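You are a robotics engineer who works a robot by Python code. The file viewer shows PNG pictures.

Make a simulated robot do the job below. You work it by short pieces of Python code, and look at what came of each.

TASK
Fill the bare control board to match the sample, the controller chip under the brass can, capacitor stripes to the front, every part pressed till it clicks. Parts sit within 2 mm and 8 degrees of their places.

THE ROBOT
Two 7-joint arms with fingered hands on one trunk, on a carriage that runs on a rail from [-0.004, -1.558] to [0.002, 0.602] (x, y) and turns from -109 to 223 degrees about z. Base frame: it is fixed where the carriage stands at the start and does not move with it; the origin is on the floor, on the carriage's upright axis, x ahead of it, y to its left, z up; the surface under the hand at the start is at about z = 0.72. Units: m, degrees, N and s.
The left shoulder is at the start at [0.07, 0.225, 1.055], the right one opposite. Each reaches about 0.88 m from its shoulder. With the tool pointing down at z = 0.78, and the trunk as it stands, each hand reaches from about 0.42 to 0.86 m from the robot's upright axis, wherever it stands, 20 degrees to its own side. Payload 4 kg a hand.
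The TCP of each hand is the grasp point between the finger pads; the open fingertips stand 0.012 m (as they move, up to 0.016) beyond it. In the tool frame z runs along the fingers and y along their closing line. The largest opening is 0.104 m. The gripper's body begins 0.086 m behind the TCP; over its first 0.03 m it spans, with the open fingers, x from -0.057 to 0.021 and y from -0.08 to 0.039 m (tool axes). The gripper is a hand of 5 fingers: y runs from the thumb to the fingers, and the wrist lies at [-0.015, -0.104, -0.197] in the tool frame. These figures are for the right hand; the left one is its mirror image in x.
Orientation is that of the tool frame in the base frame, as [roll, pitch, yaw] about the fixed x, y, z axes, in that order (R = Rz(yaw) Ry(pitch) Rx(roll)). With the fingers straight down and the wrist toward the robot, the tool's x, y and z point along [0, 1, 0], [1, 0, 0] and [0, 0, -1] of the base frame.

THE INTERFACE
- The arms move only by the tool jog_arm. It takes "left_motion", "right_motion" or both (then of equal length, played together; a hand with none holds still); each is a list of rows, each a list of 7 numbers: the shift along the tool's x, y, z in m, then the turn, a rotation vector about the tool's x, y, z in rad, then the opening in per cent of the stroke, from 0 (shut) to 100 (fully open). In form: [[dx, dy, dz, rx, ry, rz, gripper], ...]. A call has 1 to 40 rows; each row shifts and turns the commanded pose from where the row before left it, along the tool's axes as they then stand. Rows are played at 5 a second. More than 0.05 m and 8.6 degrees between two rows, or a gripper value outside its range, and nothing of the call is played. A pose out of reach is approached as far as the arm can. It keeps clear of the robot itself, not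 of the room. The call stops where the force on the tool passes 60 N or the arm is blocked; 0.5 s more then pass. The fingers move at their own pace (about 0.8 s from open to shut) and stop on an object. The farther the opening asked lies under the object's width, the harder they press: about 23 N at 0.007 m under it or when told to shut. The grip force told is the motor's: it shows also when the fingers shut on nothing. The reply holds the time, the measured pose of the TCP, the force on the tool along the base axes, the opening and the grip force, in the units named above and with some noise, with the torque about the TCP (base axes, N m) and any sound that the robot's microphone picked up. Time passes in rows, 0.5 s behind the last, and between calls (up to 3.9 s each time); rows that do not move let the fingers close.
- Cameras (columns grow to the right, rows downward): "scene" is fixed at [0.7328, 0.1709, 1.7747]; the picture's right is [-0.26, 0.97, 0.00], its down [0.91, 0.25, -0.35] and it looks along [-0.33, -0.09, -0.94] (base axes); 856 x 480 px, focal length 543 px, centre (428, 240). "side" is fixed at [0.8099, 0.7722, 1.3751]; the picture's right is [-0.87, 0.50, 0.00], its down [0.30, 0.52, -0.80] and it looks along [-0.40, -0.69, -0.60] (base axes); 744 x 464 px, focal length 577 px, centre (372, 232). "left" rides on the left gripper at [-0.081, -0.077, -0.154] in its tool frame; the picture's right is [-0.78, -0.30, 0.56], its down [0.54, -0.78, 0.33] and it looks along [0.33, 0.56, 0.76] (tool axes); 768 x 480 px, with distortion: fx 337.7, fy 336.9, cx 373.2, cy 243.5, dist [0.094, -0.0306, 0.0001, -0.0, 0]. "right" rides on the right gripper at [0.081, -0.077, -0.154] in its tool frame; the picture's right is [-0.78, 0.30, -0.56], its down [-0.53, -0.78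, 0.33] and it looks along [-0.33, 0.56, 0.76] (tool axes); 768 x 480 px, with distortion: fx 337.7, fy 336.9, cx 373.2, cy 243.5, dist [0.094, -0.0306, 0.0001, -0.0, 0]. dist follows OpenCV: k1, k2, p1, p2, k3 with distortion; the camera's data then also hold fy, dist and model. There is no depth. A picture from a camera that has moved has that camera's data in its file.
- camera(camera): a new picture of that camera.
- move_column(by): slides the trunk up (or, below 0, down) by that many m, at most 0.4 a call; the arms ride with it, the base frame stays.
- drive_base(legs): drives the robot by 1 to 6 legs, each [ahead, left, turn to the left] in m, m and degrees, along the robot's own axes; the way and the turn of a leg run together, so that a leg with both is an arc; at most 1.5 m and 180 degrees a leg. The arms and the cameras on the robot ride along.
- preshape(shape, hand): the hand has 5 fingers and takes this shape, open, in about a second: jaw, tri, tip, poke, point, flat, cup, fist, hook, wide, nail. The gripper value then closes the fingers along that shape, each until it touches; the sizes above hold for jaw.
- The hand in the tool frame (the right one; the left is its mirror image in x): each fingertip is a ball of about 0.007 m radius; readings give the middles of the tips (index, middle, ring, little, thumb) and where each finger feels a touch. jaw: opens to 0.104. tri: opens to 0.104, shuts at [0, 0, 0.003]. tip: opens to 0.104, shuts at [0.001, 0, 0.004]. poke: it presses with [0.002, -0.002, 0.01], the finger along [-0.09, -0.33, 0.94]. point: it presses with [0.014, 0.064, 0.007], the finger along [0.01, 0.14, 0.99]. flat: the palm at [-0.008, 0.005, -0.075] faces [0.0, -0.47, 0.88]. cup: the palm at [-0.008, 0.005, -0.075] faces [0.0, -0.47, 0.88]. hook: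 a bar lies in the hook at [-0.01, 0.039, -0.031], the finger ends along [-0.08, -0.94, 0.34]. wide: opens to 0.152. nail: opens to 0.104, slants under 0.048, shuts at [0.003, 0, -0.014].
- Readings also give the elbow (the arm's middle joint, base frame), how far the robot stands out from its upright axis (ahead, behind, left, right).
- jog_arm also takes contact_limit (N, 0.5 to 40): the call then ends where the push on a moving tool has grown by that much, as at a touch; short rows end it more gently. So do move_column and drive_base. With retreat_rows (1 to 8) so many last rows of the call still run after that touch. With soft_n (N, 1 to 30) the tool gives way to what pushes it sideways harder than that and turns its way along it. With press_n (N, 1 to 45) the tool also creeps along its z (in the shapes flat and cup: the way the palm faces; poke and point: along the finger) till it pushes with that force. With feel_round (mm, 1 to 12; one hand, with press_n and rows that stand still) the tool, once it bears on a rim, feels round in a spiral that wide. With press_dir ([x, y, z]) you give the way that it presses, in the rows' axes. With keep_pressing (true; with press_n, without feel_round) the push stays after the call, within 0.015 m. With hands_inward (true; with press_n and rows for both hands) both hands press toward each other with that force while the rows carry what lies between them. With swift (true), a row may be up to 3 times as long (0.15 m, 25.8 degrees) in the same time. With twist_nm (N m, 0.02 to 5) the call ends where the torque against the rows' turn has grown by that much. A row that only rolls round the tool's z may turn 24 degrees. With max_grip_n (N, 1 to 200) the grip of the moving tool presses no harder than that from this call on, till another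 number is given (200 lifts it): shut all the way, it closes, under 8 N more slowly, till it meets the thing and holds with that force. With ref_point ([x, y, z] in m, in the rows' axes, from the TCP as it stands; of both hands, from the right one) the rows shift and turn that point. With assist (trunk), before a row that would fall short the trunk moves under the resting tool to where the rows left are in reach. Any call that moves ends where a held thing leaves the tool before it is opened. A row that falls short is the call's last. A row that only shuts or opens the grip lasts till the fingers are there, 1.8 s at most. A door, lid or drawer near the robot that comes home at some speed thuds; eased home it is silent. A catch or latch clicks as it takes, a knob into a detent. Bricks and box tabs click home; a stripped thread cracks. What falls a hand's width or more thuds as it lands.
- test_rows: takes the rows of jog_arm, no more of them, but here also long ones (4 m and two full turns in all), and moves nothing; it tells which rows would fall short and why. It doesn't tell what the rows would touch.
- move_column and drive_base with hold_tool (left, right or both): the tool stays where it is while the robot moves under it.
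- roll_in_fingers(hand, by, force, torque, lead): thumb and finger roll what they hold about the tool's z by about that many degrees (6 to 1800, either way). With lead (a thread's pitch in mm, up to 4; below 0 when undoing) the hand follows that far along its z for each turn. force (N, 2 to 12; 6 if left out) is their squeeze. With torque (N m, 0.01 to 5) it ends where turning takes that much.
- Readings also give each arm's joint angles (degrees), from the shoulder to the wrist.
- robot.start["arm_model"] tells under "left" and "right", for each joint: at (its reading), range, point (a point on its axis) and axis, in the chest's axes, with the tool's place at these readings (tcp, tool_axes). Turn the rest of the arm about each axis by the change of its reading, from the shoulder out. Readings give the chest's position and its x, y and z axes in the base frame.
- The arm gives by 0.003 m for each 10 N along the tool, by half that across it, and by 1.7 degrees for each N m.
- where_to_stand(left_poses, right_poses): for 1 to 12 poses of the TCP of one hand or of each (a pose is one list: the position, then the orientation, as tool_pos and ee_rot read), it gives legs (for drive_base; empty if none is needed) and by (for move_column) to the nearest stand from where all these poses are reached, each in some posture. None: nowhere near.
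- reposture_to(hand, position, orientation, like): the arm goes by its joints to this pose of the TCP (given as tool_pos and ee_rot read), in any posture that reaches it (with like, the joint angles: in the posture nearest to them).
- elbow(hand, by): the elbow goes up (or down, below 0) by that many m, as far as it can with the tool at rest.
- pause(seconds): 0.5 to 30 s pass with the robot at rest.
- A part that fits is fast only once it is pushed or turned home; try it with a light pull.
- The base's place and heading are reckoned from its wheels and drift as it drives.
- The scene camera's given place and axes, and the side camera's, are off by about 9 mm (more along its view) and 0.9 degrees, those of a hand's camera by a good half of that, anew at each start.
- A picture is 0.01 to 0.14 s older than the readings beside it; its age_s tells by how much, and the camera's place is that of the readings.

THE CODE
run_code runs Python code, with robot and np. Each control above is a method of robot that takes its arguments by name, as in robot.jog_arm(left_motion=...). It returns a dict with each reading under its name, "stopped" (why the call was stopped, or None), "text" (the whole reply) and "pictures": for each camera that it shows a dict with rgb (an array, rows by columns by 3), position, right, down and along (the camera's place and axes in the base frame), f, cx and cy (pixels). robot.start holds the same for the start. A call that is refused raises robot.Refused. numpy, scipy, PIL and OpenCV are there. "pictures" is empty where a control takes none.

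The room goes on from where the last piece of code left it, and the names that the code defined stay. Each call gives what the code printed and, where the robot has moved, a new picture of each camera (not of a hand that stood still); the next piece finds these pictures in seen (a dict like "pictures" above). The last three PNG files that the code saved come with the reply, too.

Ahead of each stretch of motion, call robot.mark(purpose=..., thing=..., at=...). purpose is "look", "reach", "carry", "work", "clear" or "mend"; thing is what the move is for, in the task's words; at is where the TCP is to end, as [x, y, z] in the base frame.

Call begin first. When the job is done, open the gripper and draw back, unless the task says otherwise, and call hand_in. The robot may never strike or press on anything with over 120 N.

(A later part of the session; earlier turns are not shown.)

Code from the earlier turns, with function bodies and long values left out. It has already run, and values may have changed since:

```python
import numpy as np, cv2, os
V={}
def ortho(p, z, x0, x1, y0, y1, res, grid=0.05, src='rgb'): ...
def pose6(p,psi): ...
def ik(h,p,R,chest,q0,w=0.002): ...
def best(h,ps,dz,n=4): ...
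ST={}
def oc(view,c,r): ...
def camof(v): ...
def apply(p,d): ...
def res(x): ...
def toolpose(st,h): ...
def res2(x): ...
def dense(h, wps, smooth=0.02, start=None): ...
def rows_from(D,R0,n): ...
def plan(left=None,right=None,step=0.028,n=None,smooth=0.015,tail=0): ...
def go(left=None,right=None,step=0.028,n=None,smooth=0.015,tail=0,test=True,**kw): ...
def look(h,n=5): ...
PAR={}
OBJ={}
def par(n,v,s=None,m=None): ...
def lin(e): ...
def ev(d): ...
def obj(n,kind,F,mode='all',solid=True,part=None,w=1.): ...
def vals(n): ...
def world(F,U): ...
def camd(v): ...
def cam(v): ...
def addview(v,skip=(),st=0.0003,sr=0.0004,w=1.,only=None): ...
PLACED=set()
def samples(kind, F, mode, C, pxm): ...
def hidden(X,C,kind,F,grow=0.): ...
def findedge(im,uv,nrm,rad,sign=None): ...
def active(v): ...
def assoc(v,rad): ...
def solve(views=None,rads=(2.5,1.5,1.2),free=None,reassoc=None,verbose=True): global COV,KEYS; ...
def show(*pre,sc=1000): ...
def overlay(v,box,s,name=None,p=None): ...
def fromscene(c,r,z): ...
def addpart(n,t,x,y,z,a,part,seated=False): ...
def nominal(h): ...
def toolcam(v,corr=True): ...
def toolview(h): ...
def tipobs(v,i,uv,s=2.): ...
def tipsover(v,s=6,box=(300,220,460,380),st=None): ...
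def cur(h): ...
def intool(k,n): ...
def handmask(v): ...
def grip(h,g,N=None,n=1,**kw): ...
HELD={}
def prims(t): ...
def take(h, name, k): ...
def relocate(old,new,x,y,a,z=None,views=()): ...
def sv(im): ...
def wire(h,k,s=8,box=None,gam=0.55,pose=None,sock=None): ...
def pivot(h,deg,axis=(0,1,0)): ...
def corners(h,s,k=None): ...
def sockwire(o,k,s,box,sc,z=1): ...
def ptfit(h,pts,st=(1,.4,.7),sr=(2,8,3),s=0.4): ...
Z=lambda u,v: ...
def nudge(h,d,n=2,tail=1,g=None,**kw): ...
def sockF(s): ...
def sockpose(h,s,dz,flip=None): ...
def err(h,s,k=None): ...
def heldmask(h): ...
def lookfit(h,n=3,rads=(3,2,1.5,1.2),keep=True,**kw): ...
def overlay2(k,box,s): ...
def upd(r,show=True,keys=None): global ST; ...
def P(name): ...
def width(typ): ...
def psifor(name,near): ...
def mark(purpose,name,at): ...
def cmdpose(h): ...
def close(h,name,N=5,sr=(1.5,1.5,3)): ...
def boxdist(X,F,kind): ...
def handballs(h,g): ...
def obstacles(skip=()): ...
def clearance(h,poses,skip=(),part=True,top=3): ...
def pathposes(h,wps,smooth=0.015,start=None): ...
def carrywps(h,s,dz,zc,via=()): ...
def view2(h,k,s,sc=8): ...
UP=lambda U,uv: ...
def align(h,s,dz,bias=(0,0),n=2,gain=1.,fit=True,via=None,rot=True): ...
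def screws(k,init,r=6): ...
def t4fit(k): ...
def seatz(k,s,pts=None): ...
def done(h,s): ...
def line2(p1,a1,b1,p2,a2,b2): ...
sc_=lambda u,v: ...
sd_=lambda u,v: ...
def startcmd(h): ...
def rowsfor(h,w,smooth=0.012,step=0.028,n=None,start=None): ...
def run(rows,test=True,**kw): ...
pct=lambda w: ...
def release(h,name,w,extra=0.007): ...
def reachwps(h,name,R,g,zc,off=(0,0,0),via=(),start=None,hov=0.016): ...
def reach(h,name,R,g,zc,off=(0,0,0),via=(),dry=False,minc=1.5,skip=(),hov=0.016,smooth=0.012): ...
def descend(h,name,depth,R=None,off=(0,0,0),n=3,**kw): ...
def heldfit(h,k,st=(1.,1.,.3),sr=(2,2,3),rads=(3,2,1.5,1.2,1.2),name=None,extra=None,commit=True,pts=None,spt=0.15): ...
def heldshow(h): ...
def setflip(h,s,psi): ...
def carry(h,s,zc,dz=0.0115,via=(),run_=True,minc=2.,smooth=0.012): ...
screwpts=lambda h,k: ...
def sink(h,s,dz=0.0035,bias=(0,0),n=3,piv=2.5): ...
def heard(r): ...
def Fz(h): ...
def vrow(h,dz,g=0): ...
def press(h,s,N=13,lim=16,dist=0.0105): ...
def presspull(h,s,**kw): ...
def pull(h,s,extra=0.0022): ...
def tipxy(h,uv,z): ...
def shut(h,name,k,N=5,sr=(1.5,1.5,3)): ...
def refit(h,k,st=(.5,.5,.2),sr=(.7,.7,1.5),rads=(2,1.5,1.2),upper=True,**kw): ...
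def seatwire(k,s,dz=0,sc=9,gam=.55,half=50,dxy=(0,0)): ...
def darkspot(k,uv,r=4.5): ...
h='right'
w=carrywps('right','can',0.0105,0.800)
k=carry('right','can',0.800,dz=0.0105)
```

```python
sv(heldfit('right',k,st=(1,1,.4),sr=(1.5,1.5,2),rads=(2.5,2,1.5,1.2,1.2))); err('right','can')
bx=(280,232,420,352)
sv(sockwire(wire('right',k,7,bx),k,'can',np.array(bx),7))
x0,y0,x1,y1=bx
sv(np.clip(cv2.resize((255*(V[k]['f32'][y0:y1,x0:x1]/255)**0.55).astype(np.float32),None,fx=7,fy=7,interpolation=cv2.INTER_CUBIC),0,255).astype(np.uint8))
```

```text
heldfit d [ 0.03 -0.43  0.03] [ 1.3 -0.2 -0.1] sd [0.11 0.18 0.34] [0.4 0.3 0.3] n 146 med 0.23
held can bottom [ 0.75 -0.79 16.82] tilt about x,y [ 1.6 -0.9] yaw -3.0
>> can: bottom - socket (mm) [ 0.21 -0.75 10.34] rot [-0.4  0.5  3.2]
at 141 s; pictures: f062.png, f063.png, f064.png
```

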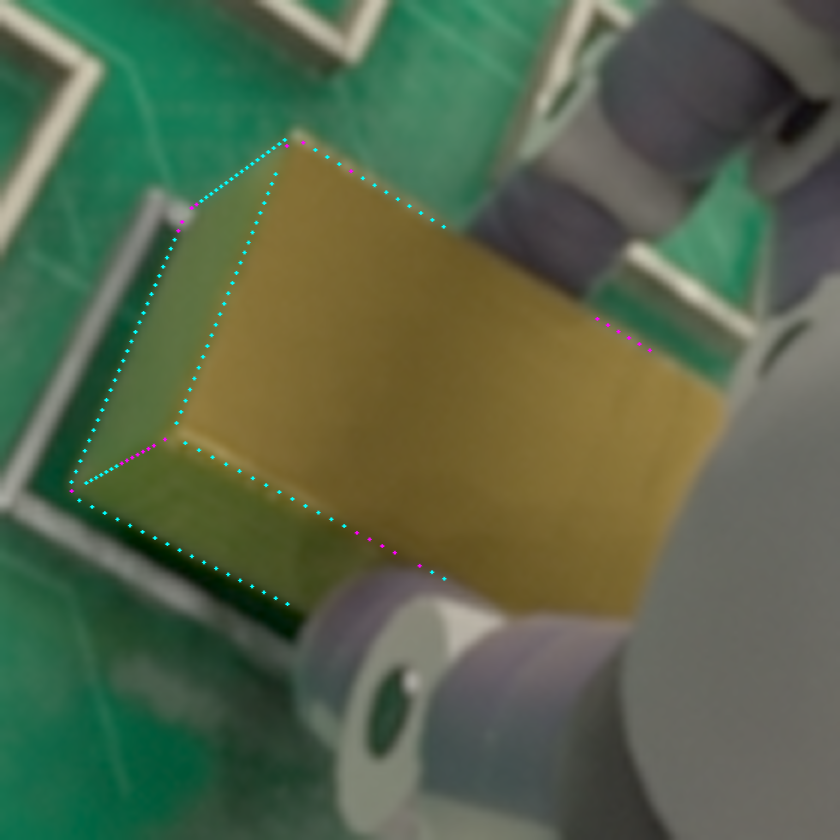

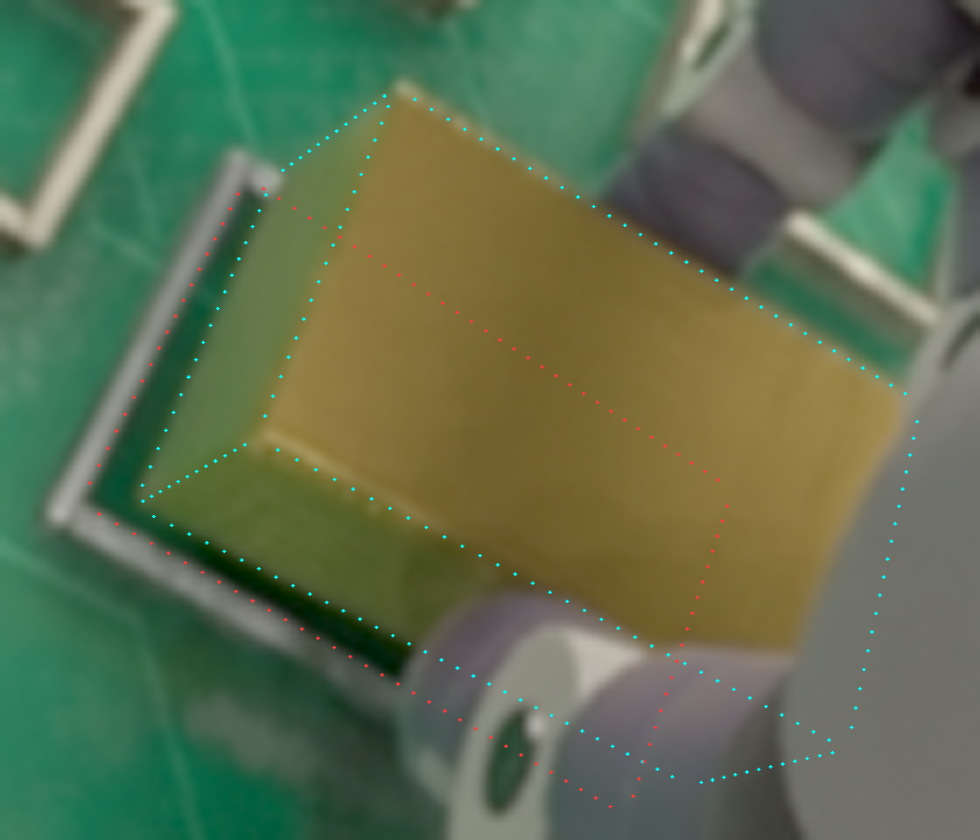

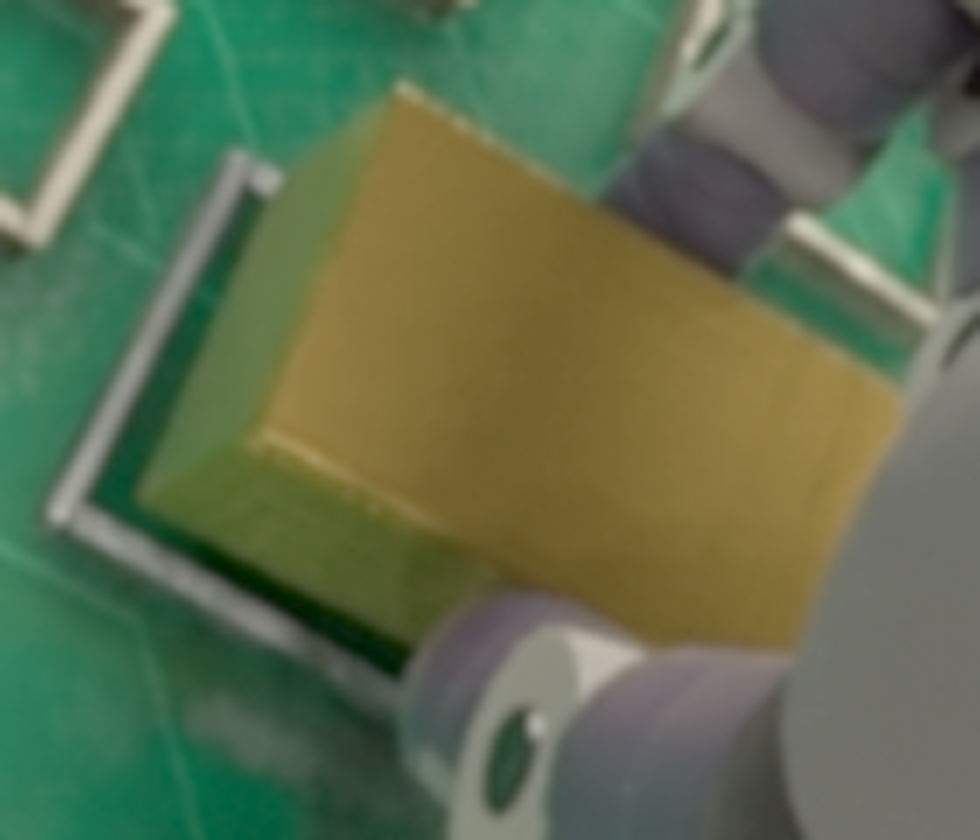

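```python
k=align('right','can',0.0058,gain=0.9,fit=False)
heldfit('right',k,st=(.5,.5,.2),sr=(.7,.7,2),rads=(2.5,1.5,1.2)); err('right','can')
def big(h,k,s,sc=7):
    bx=(280,232,420,352) if h=='right' else (330,240,470,360)
    return sockwire(wire(h,k,sc,bx),k,s,np.array(bx),sc)
sv(big('right',k,'can'))
```

```text
t 141.4 | right pos [0.3806, 0.0644, 0.7629] rot [178.3, -0.6, 86.9] F [0.13, -0.08, -0.59] w 0.0248 gf 4.9 tips [-0.0001, 0.0199, 0.0041] [0.0001, -0.0216, 0.003] touch [[0.0005, 0.0149, 0.0035], None, None, None, [0.0001, -0.0159, 0.0035]] || right joints allow a turn about the tool's z of: [30.0, -270.0]
right17 tcp [381.   64.9 763.2] eul [178.31  -0.81  86.89] | corr [ 0.7 -1.2 -0.3] reading-true [-0.4 -0.5 -0.3] n 1949 med 0.17
>> can: bottom - socket (mm) [-0.14  0.06  5.3 ] rot [-0.1 -0.1 -0.1]
heldfit d [0.67 0.11 0.02] [-0.5  0.7  1.3] sd [0.09 0.12 0.19] [0.3 0.3 0.3] n 130 med 0.31
held can bottom [ 1.6  -0.55 16.83] tilt about x,y [ 1.1 -0.1] yaw -1.7
>> can: bottom - socket (mm) [0.15 0.9  5.31] rot [ 0.6 -0.7 -1.4]
at 141 s; pictures: scene, right, side, f065.png, f066.png
```

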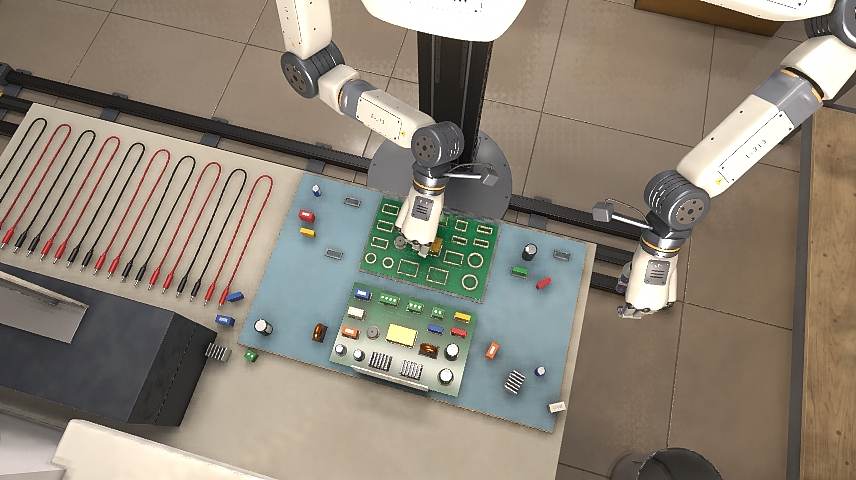

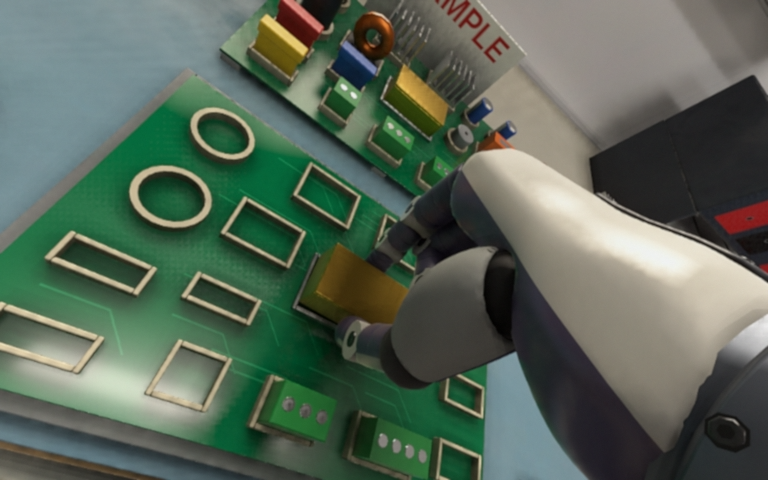

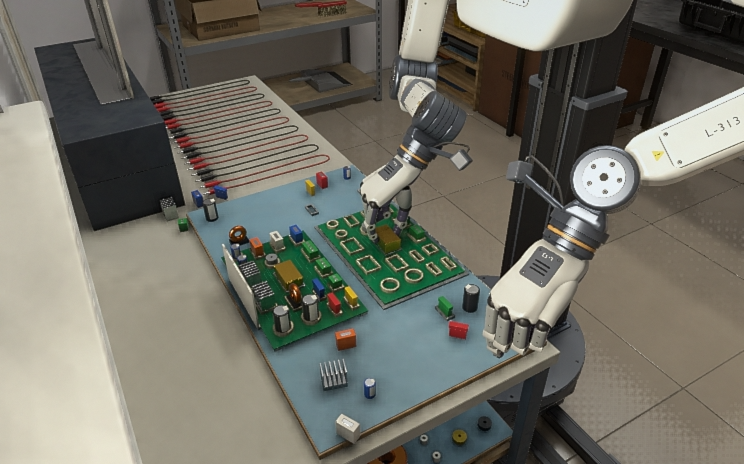

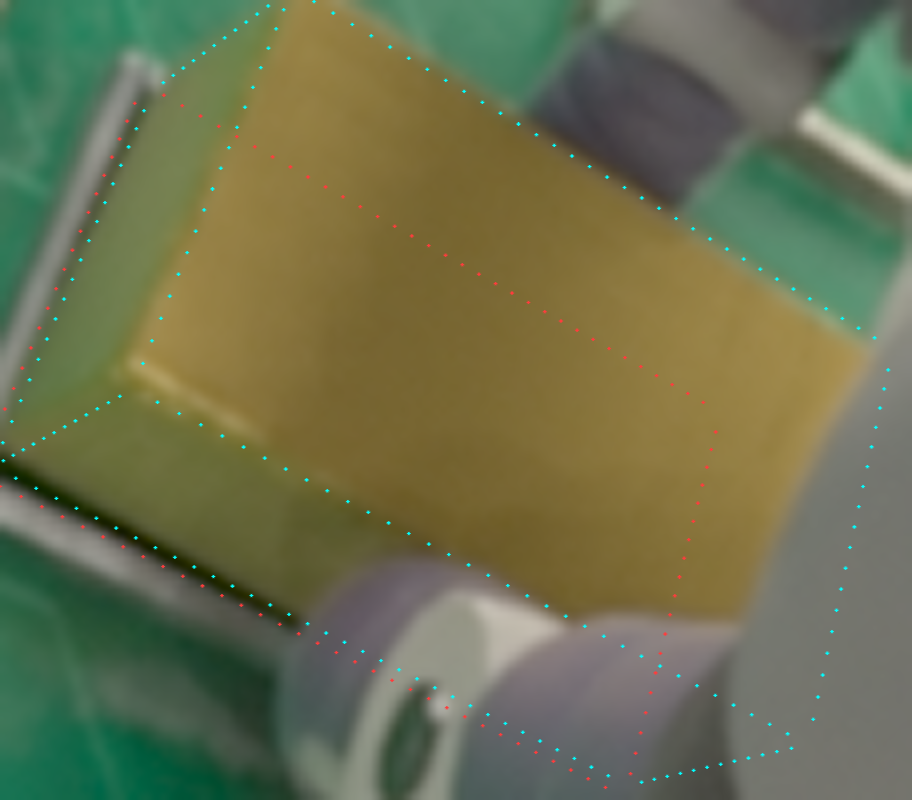

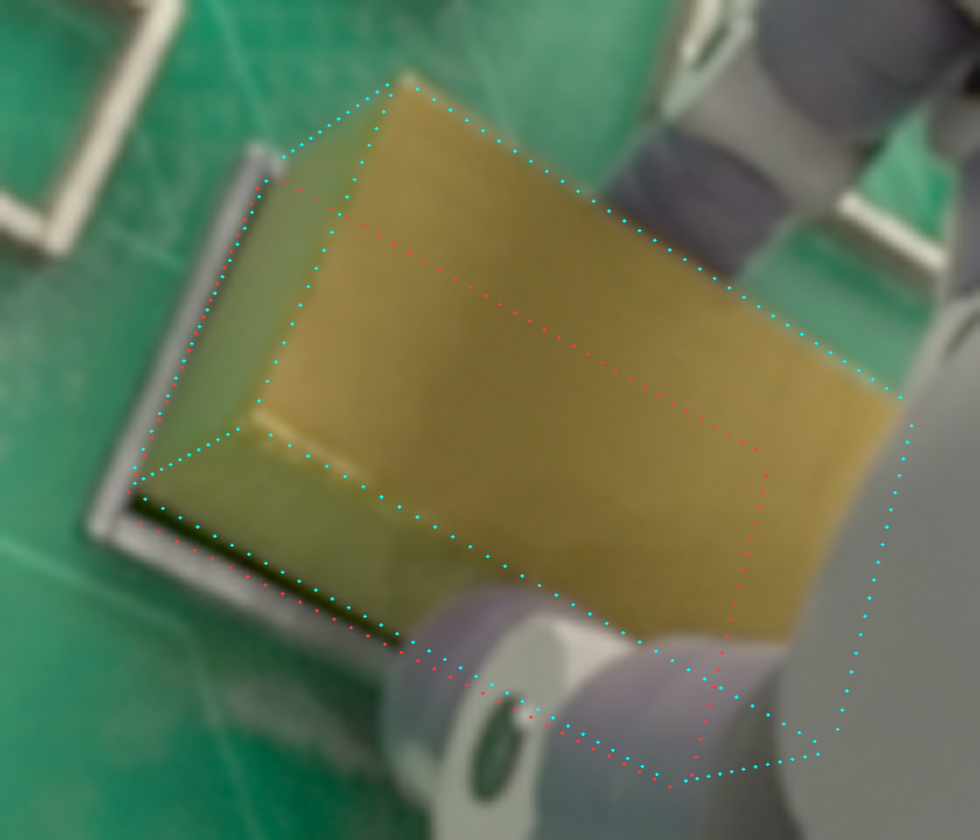

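```python
def sink2(h,s,dz=0.003,bias=(0,0),n=4,piv=2.5,drop=0.0003,gain=1.,full=False):
    # trim turn and place first, then lower into the rim
    t,R0=cur(h); p,R=sockpose(h,s,dz); p=p+np.r_[bias,0]/1000; p[:2]=t[:2]+gain*(p[:2]-t[:2])
    mark('work',HELD[h]['name'],p)
    r1=rowsfor(h,[(np.r_[p[:2],t[2]-drop],R,0)],0,n=1)
    a=[float(x) for x in R.T@np.array([0,0,(p[2]-t[2]+drop)/(n-2)])]+[0,0,0,0]
    run({h:r1+[[0]*7]+[a]*(n-2)+[[0]*7]*2},test=False)
    k=lookfit(h,keep=False); refit(h,k,st=(.4,.4,.3),sr=(1,piv,1.5),rads=(2.5,1.5,1.2),upper=not full); err(h,s); sv(big(h,k,s)); return k
k=sink2('right','can',0.0027,gain=0.9)
```

```text
t 142.7 | right pos [0.3802, 0.0636, 0.761] rot [179.1, 0.0, 88.2] F [0.01, 0.02, 1.78] w 0.0248 gf 4.8 tips [-0.0001, 0.0199, 0.0041] [0.0001, -0.0216, 0.003] touch [[-0.0001, 0.0147, 0.0039], None, None, None, [-0.0003, -0.015, 0.0029]] || right joints allow a turn about the tool's z of: [30.0, -260.0]
right18 tcp [380.8  64.4 761.2] eul [ 1.7917e+02 -1.7000e-01  8.8200e+01] | corr [-0.5 -0.1 -0.5] reading-true [-0.6 -0.8 -0.2] n 1892 med 0.16
heldfit d [-0.27  0.28 -0.13] [-0.1  0.1  0.9] sd [0.15 0.21 0.27] [0.5 0.6 0.3] n 84 med 0.21
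held can bottom [ 1.35 -0.23 16.71] tilt about x,y [ 1. -0.] yaw -0.9
>> can: bottom - socket (mm) [-0.11 -0.04  3.42] rot [ 0.1  0.2 -0.9]
at 143 s; pictures: scene, side, f067.png
```

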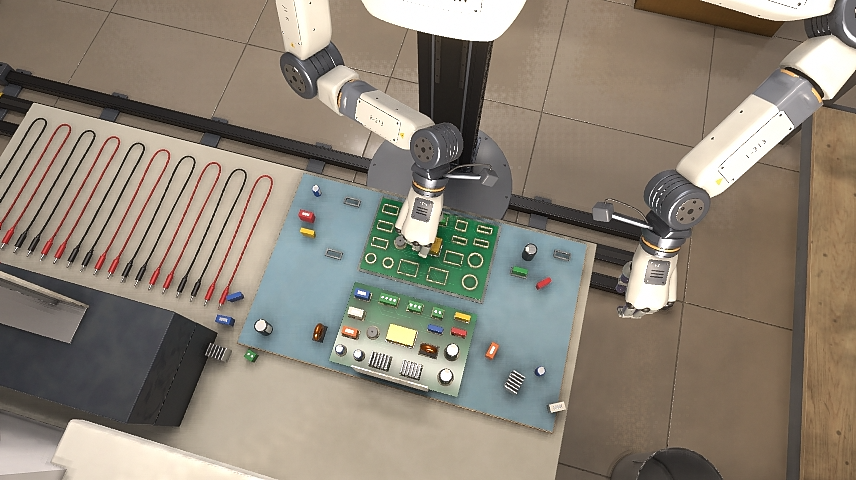

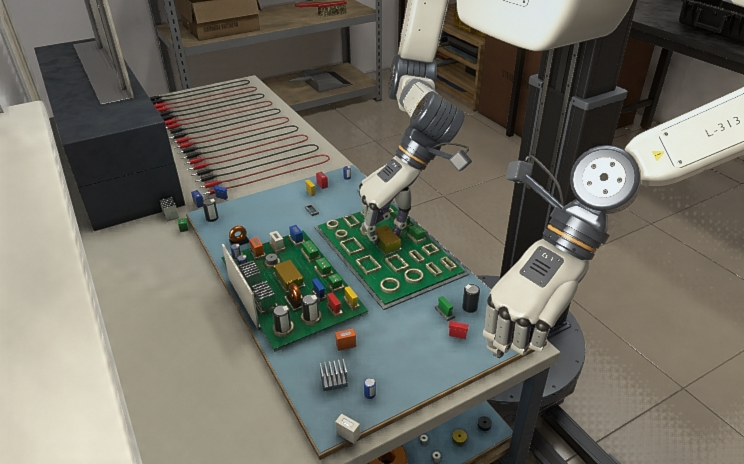

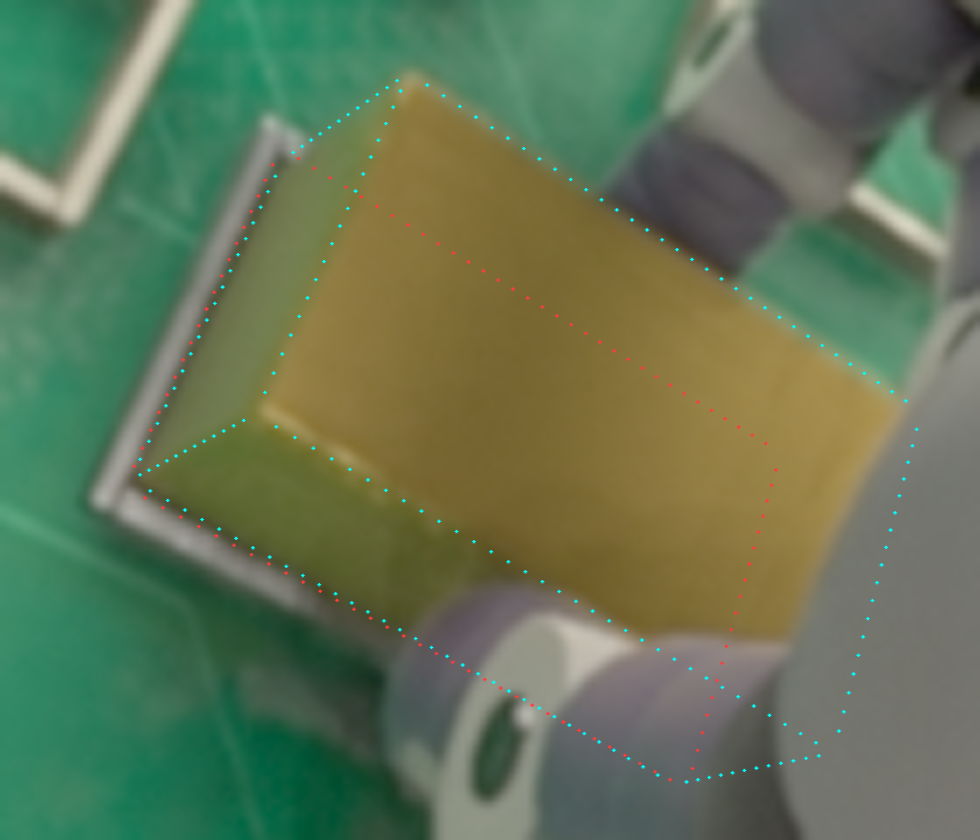

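```python
r=run({h:[[0,0,0,0,0,-np.radians(1.2),0],[0]*7,[0]*7,[0]*7]},test=False)
k=lookfit(h,keep=False); refit(h,k,st=(.4,.4,.3),sr=(1,2.5,1.5),rads=(2.5,1.5,1.2)); err(h,'can'); sv(big(h,k,'can'))
```

```text
t 143.6 | right pos [0.3801, 0.0636, 0.7608] rot [179.2, -0.1, 89.5] F [0.55, -0.07, 2.84] w 0.0247 gf 5.7 tips [-0.0001, 0.0199, 0.0041] [0.0001, -0.0216, 0.003] touch [[-0.0002, 0.0148, 0.0037], None, None, None, [-0.0004, -0.0145, 0.0027]] || right joints allow a turn about the tool's z of: [30.0, -260.0]
right19 tcp [380.6  64.4 760.9] eul [179.31  -0.22  89.48] | corr [ 0.4  0.3 -0.7] reading-true [-0.5 -0.8 -0.1] n 1880 med 0.15
heldfit d [ 0.05  0.36 -0.08] [ 0.4 -0.9  0.9] sd [0.14 0.19 0.27] [0.5 0.6 0.3] n 92 med 0.26
held can bottom [ 1.2   0.07 16.64] tilt about x,y [ 1.4 -0.9] yaw 0.1
>> can: bottom - socket (mm) [-0.02 -0.19  3.27] rot [-0.7  0.7 -0.6]
at 144 s; pictures: scene, side, f068.png
```

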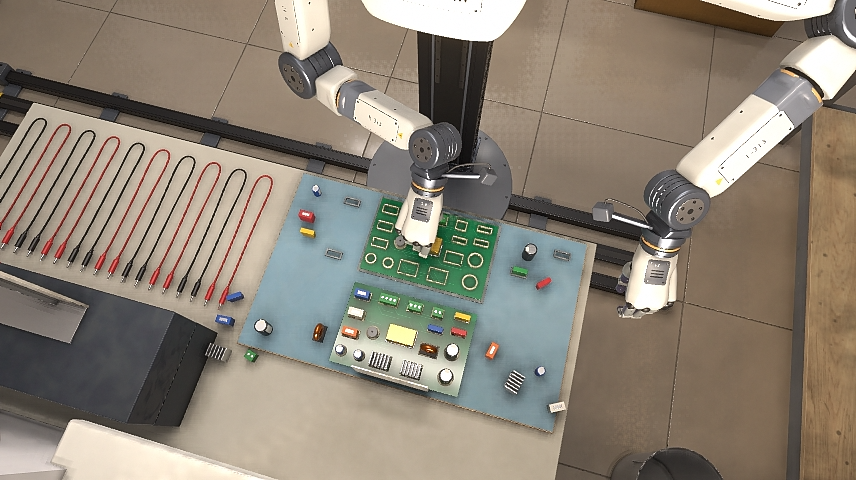

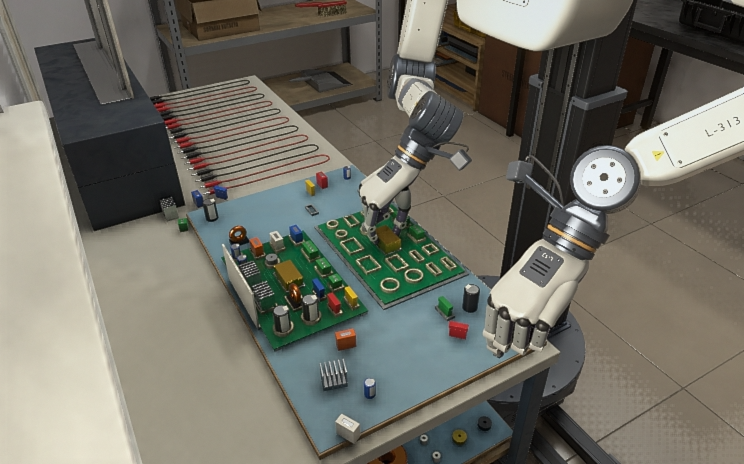

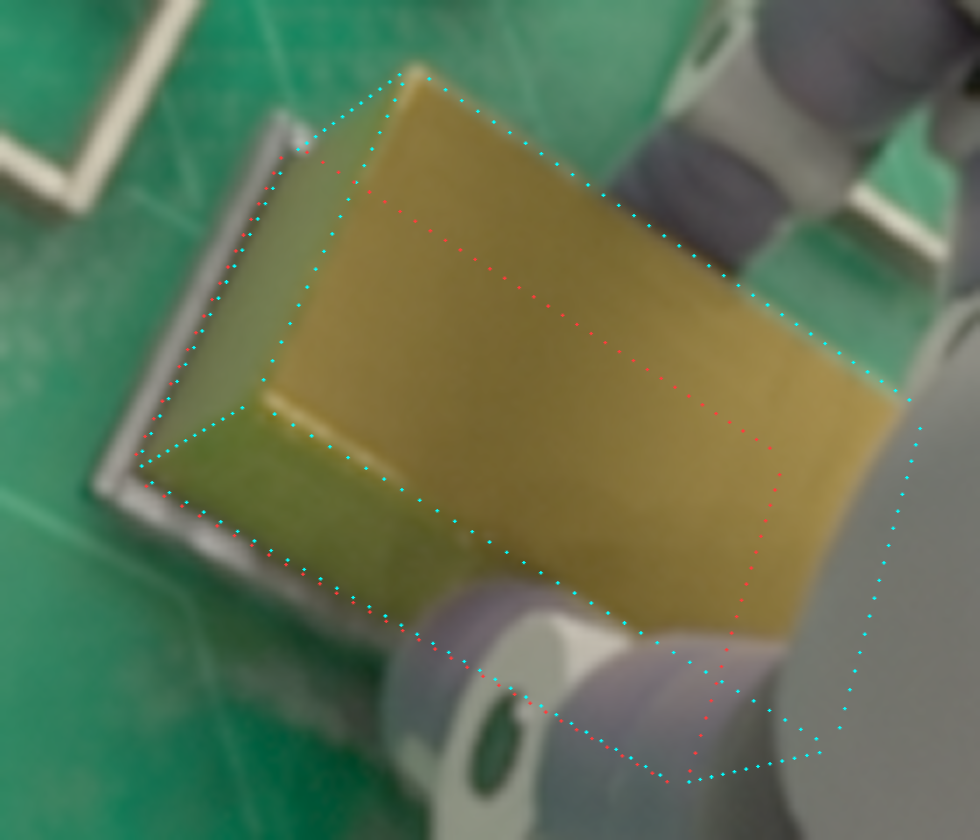

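```python
def wrow(h,d,g=0,rz=0):
    R=toolpose(ST,h)[1]; return [float(x) for x in R.T@(np.array(d,float)/1000)]+[float(x) for x in R.T@np.array([0,0,np.radians(rz)])]+[g]
r=run({h:[wrow(h,(0.35,0.25,1.6)),[0]*7,[0]*7]},test=False)
k=lookfit(h,keep=False); refit(h,k,st=(.4,.4,.3),sr=(1,2.5,1.5),rads=(2.5,1.5,1.2)); err(h,'can'); sv(big(h,k,'can'))
print({q:v for q,v in PAR.items() if 'can' in q}, PAR['z.board'],PAR['z.mat'])
```

```text
t 144.3 | right pos [0.38, 0.0637, 0.7613] rot [179.2, -0.1, 89.5] F [0.48, 0.23, 0.27] w 0.0247 gf 5.2 tips [0.0001, 0.0191, 0.0038] [-0.0019, -0.0211, 0.0047] touch [[0.0, 0.0132, 0.0043], None, None, None, [-0.0013, -0.0155, 0.0031]] || right joints allow a turn about the tool's z of: [30.0, -260.0]
right20 tcp [380.5  64.2 761.8] eul [179.27  -0.18  89.48] | corr [-0.3 -0.1 -0.9] reading-true [-0.5 -0.5 -0.5] n 1888 med 0.16
heldfit d [-0.37 -0.37  0.07] [ 0.7  0.2 -0.9] sd [0.15 0.19 0.27] [0.6 0.6 0.3] n 77 med 0.28
held can bottom [ 0.88 -0.49 16.71] tilt about x,y [ 2.1 -0.7] yaw -0.9
>> can: bottom - socket (mm) [-0.7  -0.63  4.09] rot [-0.5  1.4  0.4]
{'can.L': np.float64(0.05169772281098711), 'can.H': np.float64(0.020646585011690147), 'can.gl': np.float64(0.0011230589122326019), 'can.W': np.float64(0.029592647615981744), 'can.gw': np.float64(0.0012835861912518654), 'canrim.h': np.float64(0.004238525766421353), 'p_can.x': np.float64(0.4905060507845687), 'p_can.y': np.float64(-0.12289123007005458), 'p_can.a': np.float64(-0.08427521910614535), 'b_can.z': np.float64(0.0)} 0.7410420384873251 0.7334065098475453
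at 144 s; pictures: scene, side, f069.png
```

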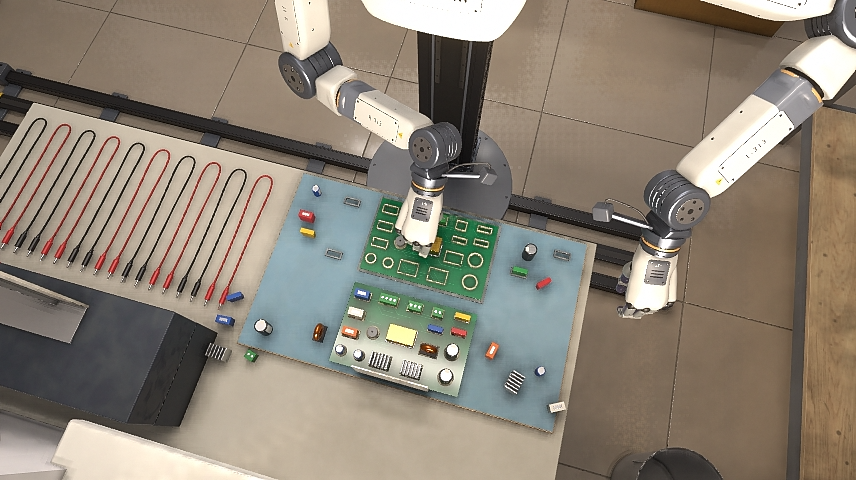

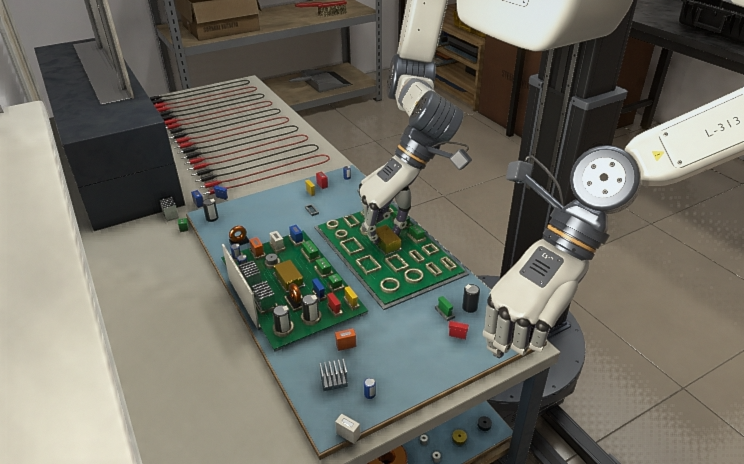

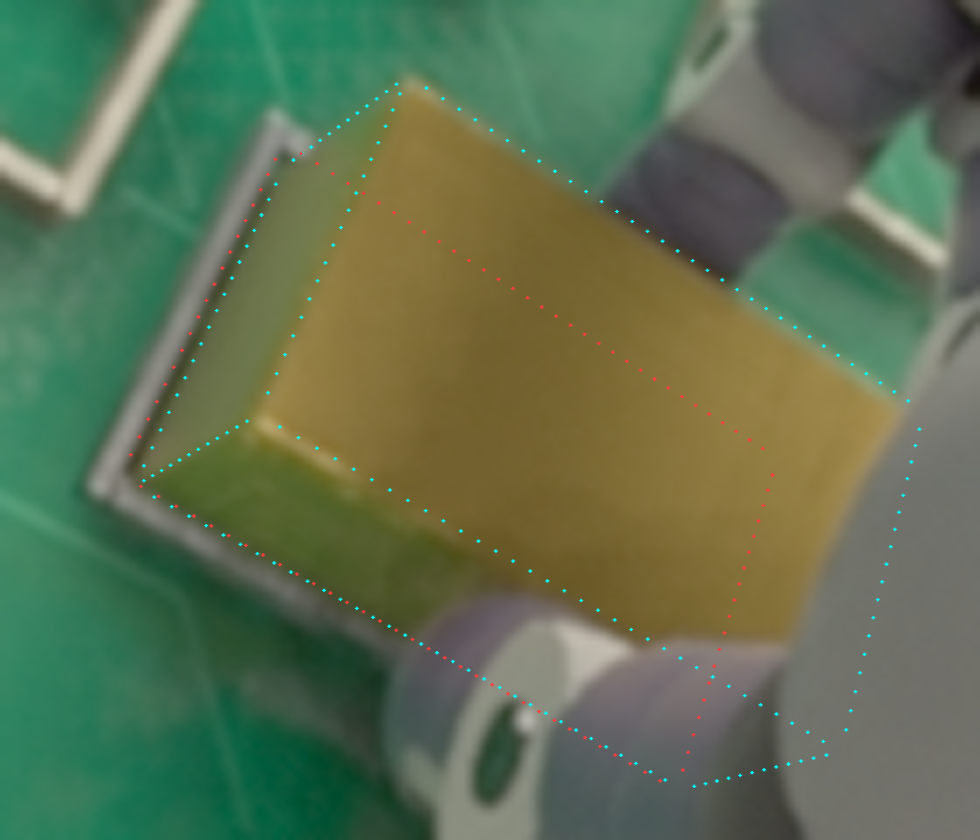

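```python
sv(heldfit(h,k,st=(1,1,.5),sr=(2.5,2.5,3),rads=(3,2,1.5,1.2,1.2),extra=UP)); err(h,'can')
r=robot.pause(seconds=1.5); upd(r,keys=h)
k=lookfit(h,n=6,keep=False); heldfit(h,k,st=(1,1,.5),sr=(2.5,2.5,3),rads=(3,2,1.5,1.2,1.2),extra=UP); err(h,'can')
sv(big(h,k,'can'))
def raw(k,bx,sc=10,g=.55):
    x0,y0,x1,y1=bx
    return np.clip(cv2.resize((255*(V[k]['f32'][y0:y1,x0:x1]/255)**g).astype(np.float32),None,fx=sc,fy=sc,interpolation=cv2.INTER_CUBIC),0,255).astype(np.uint8)
sv(np.hstack([raw(q,(285,240,345,335),8) for q in ['right18','right19',k]]))
```

```text
heldfit d [ 0.11 -0.31 -0.03] [-2.7  0.3 -0.5] sd [0.2  0.3  0.46] [0.6 0.6 0.3] n 86 med 0.17
held can bottom [ 1.05 -0.19 16.69] tilt about x,y [-0.6 -0.5] yaw -1.3
>> can: bottom - socket (mm) [-0.4  -0.46  4.12] rot [-0.3 -1.3  0.8]
t 145.8 | right pos [0.3802, 0.0637, 0.7613] rot [179.2, -0.1, 89.5] F [0.12, -0.03, -0.03] w 0.0256 gf 5.4 tips [0.0001, 0.0191, 0.0038] [-0.0019, -0.0211, 0.0047] touch [[0.0004, 0.0148, 0.0038], None, None, None, [-0.0007, -0.0147, 0.0024]]
right21 tcp [380.7  64.3 761.9] eul [179.23  -0.2   89.48] | corr [-0.3 -0.  -0.8] reading-true [-0.5 -0.6 -0.6] n 1894 med 0.15
heldfit d [-0.09  0.02 -0.11] [-0.6  0.1 -0.4] sd [0.19 0.3  0.46] [0.6 0.5 0.3] n 84 med 0.16
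held can bottom [ 0.99 -0.03 16.57] tilt about x,y [-1.3 -0.3] yaw -1.8
>> can: bottom - socket (mm) [-0.08 -0.45  4.25] rot [-0.2 -2.   1.2]
at 146 s; pictures: scene, side, f070.png, f071.png, f072.png
```

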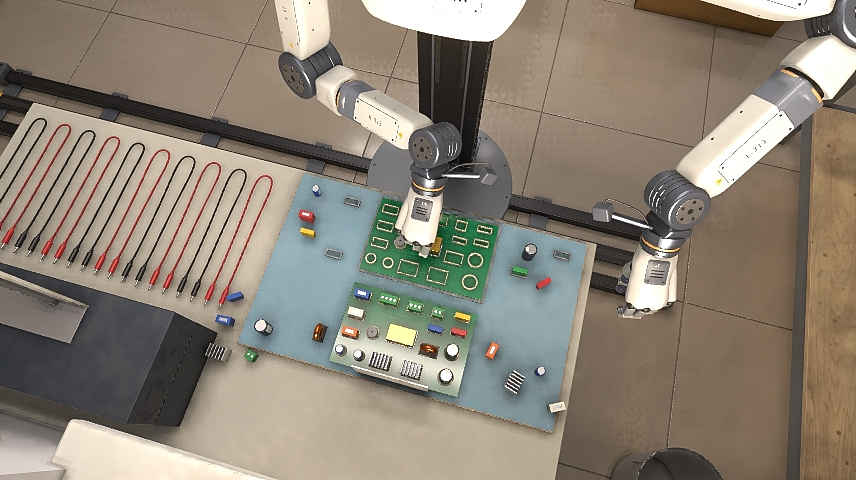

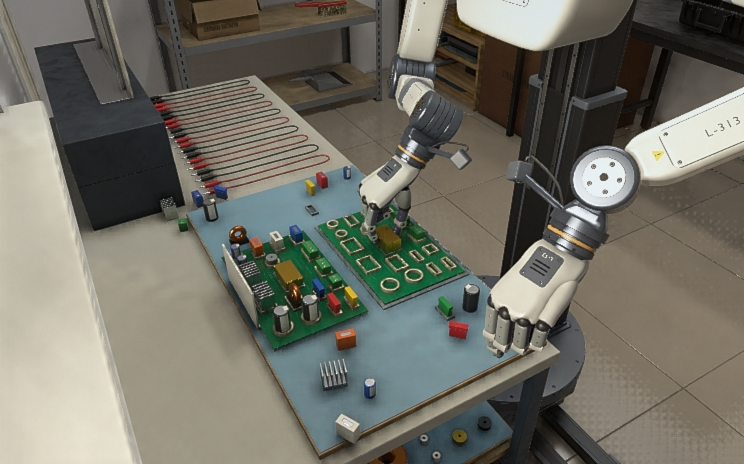

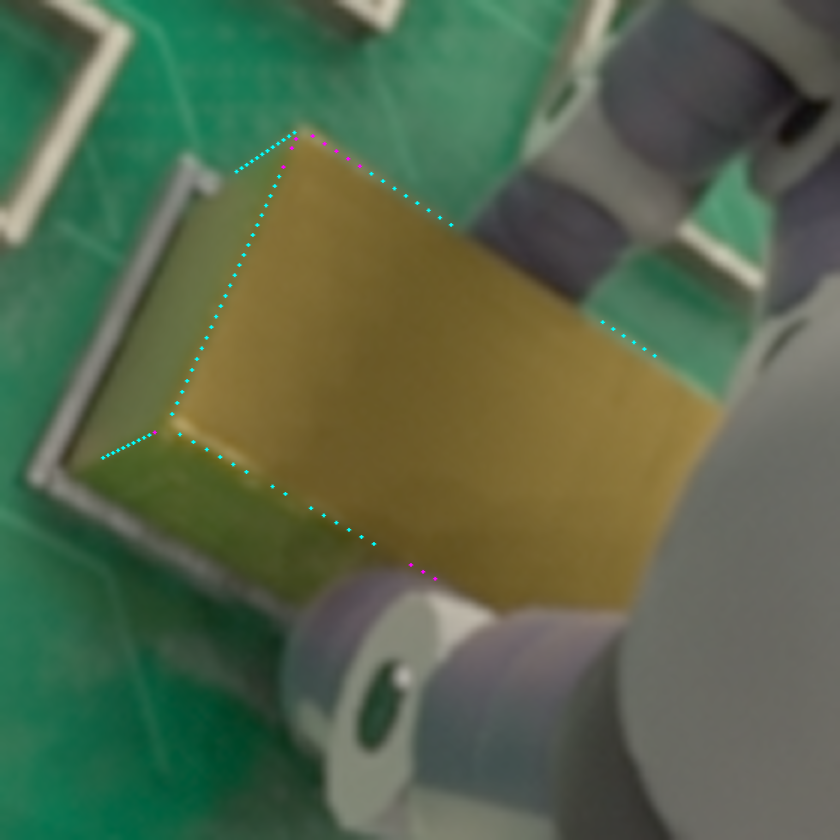

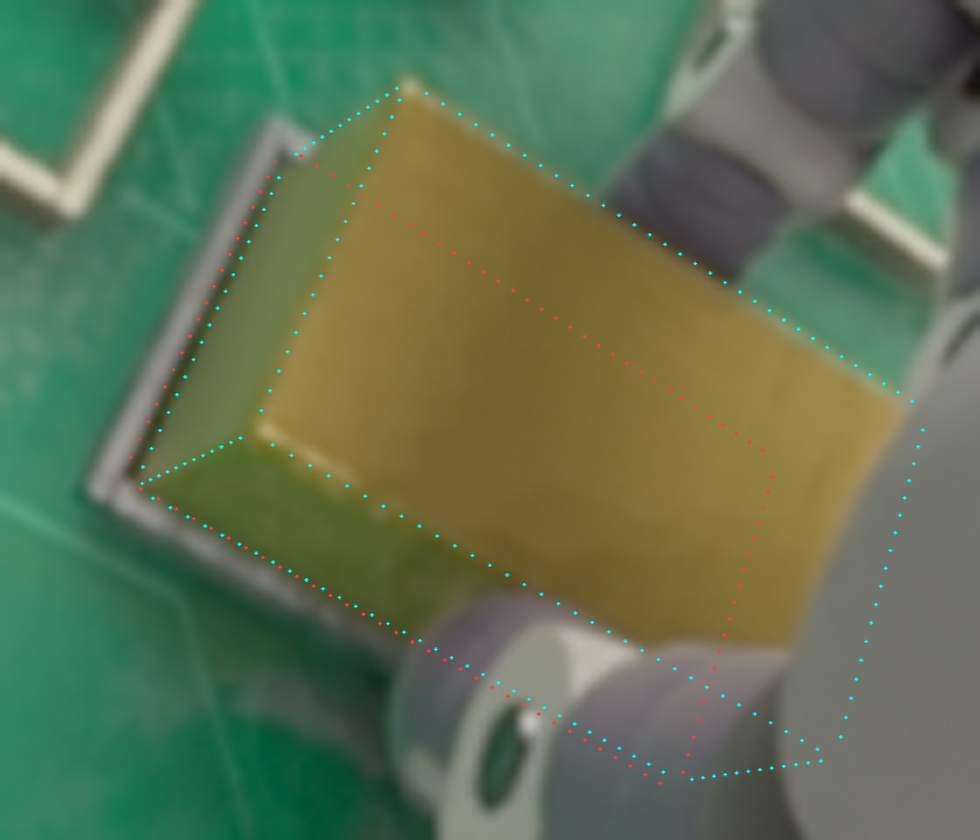

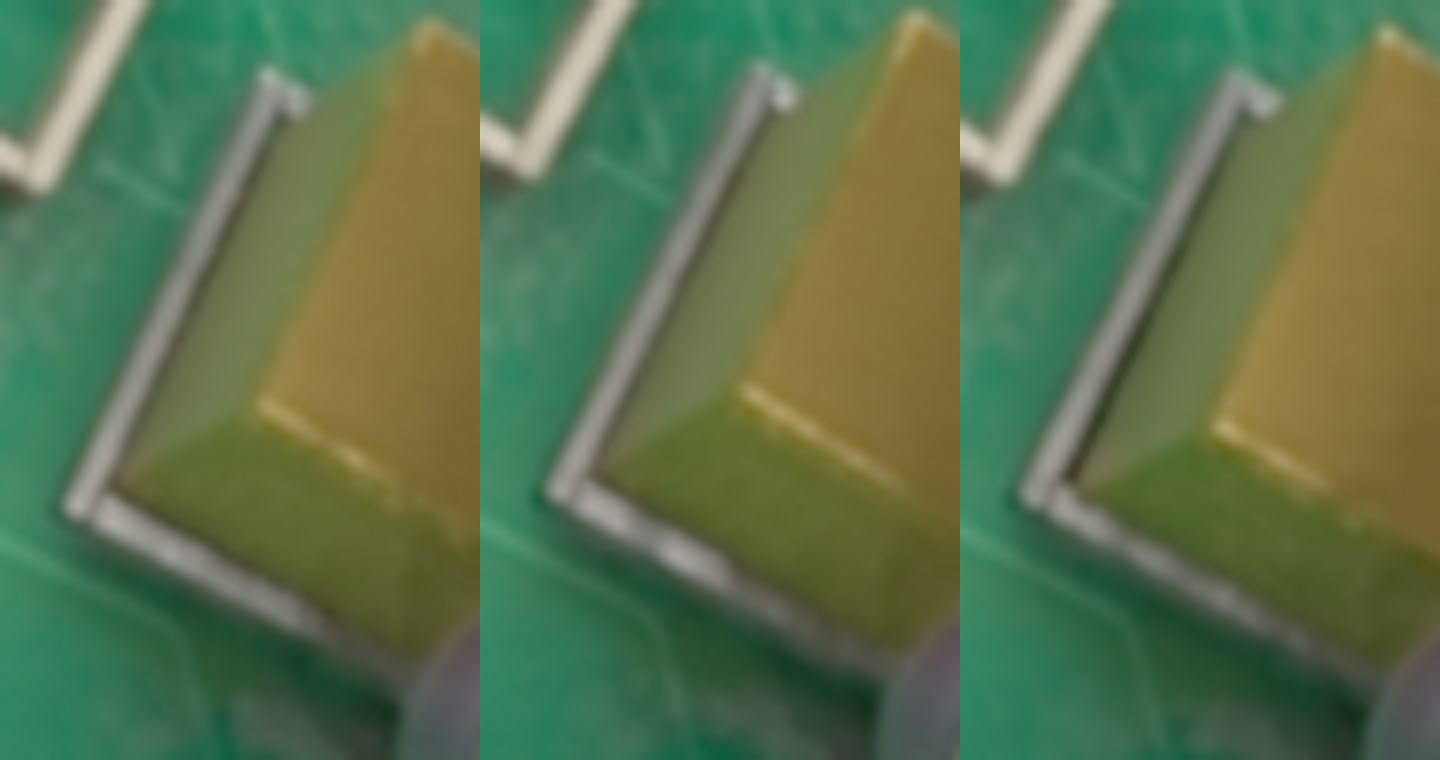

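```python
def rimview(k,s,hr=None,res=0.00006,m=0.004,half=None,g=.55):
    F=sockF(s); hr=hr or (PAR['canrim.h'] if s=='can' else 0.0061); p=dict(cam(k)); p['g']=np.clip(255*(V[k]['f32']/255)**g,0,255).astype(np.float32)
    L,W=F[4],F[5]
    x0,x1,y0,y1=F[0]-W/2-m,F[0]+W/2+m,F[1]-L/2-m,F[1]+L/2+m
    if half=='L': y0=F[1]-0.002
    if half=='R': y1=F[1]+0.002
    im=np.clip(ortho(p,F[2]+hr,x0,x1,y0,y1,res,grid=0,src='g'),0,255).astype(np.uint8)
    for xx in (F[0]-W/2,F[0]+W/2):
        for yy in np.arange(F[1]-L/2,F[1]+L/2+1e-6,L/26): cv2.circle(im,(int((y1-yy)/res),int((x1-xx)/res)),1,(0,255,255),-1)
    for yy in (F[1]-L/2,F[1]+L/2):
        for xx in np.arange(F[0]-W/2,F[0]+W/2+1e-6,W/15): cv2.circle(im,(int((y1-yy)/res),int((x1-xx)/res)),1,(0,255,255),-1)
    return im
ims=[rimview(q,'can',half='L',res=0.00007) for q in ['right17','right18','right19',k]]
sv(np.vstack([np.hstack(ims[:2]),np.hstack(ims[2:])]))
print([o for o in OBJ if 'can' in o])
for o in OBJ:
    if 'can' in o: print(o,np.round(vals(o),4))
```

```text
['ki_can', 'ko_can', 'S_can', 'B_can', 'P_can']
ki_can [0.3809 0.0658 0.741  1.5706 0.0528 0.0309 0.0042]
ko_can [0.3809 0.0658 0.741  1.5706 0.0568 0.0348 0.0042]
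S_can [0.5707 0.0659 0.7413 1.5706 0.0517 0.0296 0.0206]
B_can [0.3809 0.0658 0.741  1.5706 0.0517 0.0296 0.0206]
P_can [ 0.4905 -0.1229  0.7334 -0.0843  0.0517  0.0296  0.0206]
at 146 s; pictures: f073.png
```

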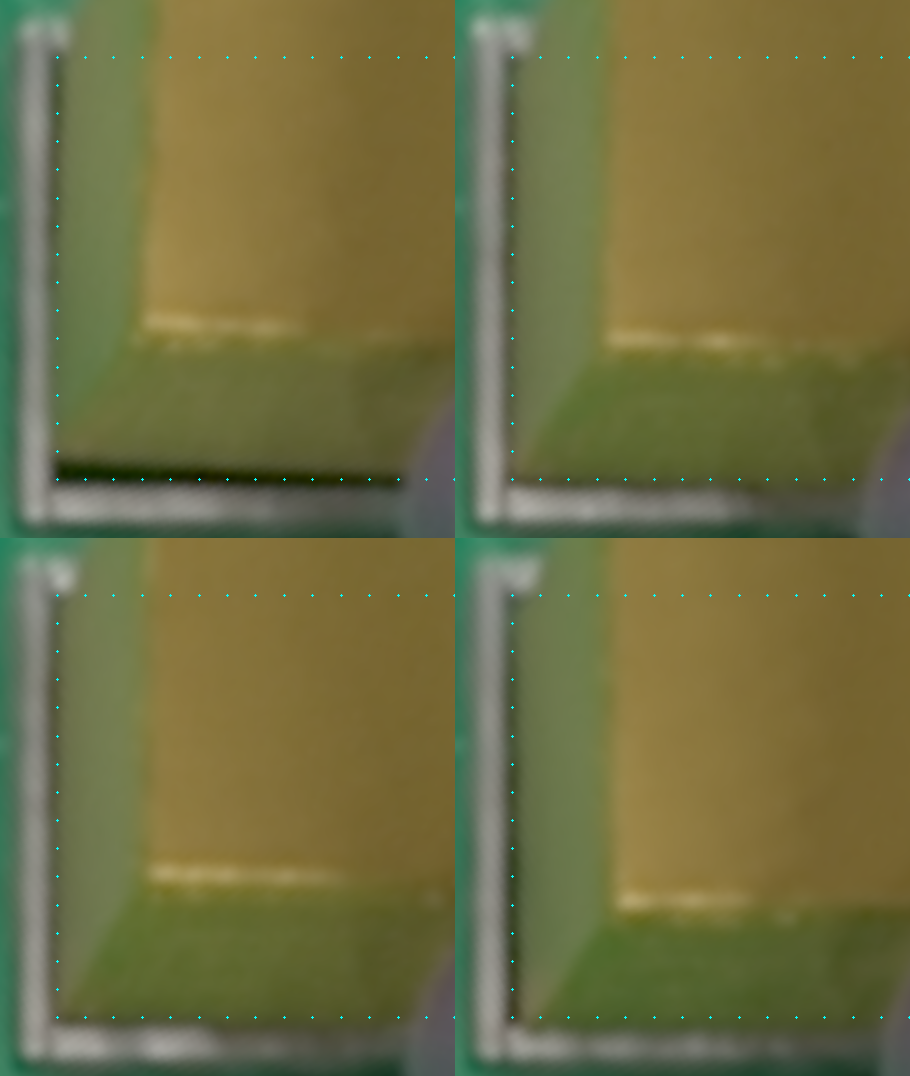

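```python
r=run({h:[wrow(h,(0.55,0.45,0.3)),[0]*7,wrow(h,(0,0,-1.2)),wrow(h,(0,0,-1.2)),[0]*7,[0]*7]},test=False)
k=lookfit(h,keep=False); heldfit(h,k,st=(.7,.7,.4),sr=(2,2.5,2),rads=(3,2,1.5,1.2,1.2),extra=UP); err(h,'can')
sv(big(h,k,'can')); sv(rimview(k,'can',res=0.00007))
```

```text
t 147.2 | right pos [0.3805, 0.0646, 0.7604] rot [179.2, -0.1, 89.3] F [0.08, -1.44, 0.08] w 0.0256 gf 5.4 tips [0.0001, 0.0191, 0.0038] [-0.0019, -0.0211, 0.0047] touch [[0.0, 0.0147, 0.0041], None, None, None, [-0.0007, -0.0145, 0.0029]] || right joints allow a turn about the tool's z of: [30.0, -260.0]
right22 tcp [381.6  65.3 760.3] eul [179.22  -0.21  89.47] | corr [ 0.4 -1.1 -0.1] reading-true [-1.1 -0.7  0.1] n 1856 med 0.15
heldfit d [-0.27  0.05 -0.03] [ 0.9  1.7 -0.2] sd [0.18 0.25 0.37] [0.8 0.6 0.4] n 81 med 0.27
held can bottom [ 1.1  -0.2  16.51] tilt about x,y [-0.3  1.4] yaw -1.9
>> can: bottom - socket (mm) [0.67 0.66 2.79] rot [ 1.6 -1.1  1.4]
at 147 s; pictures: scene, side, f074.png, f075.png
```

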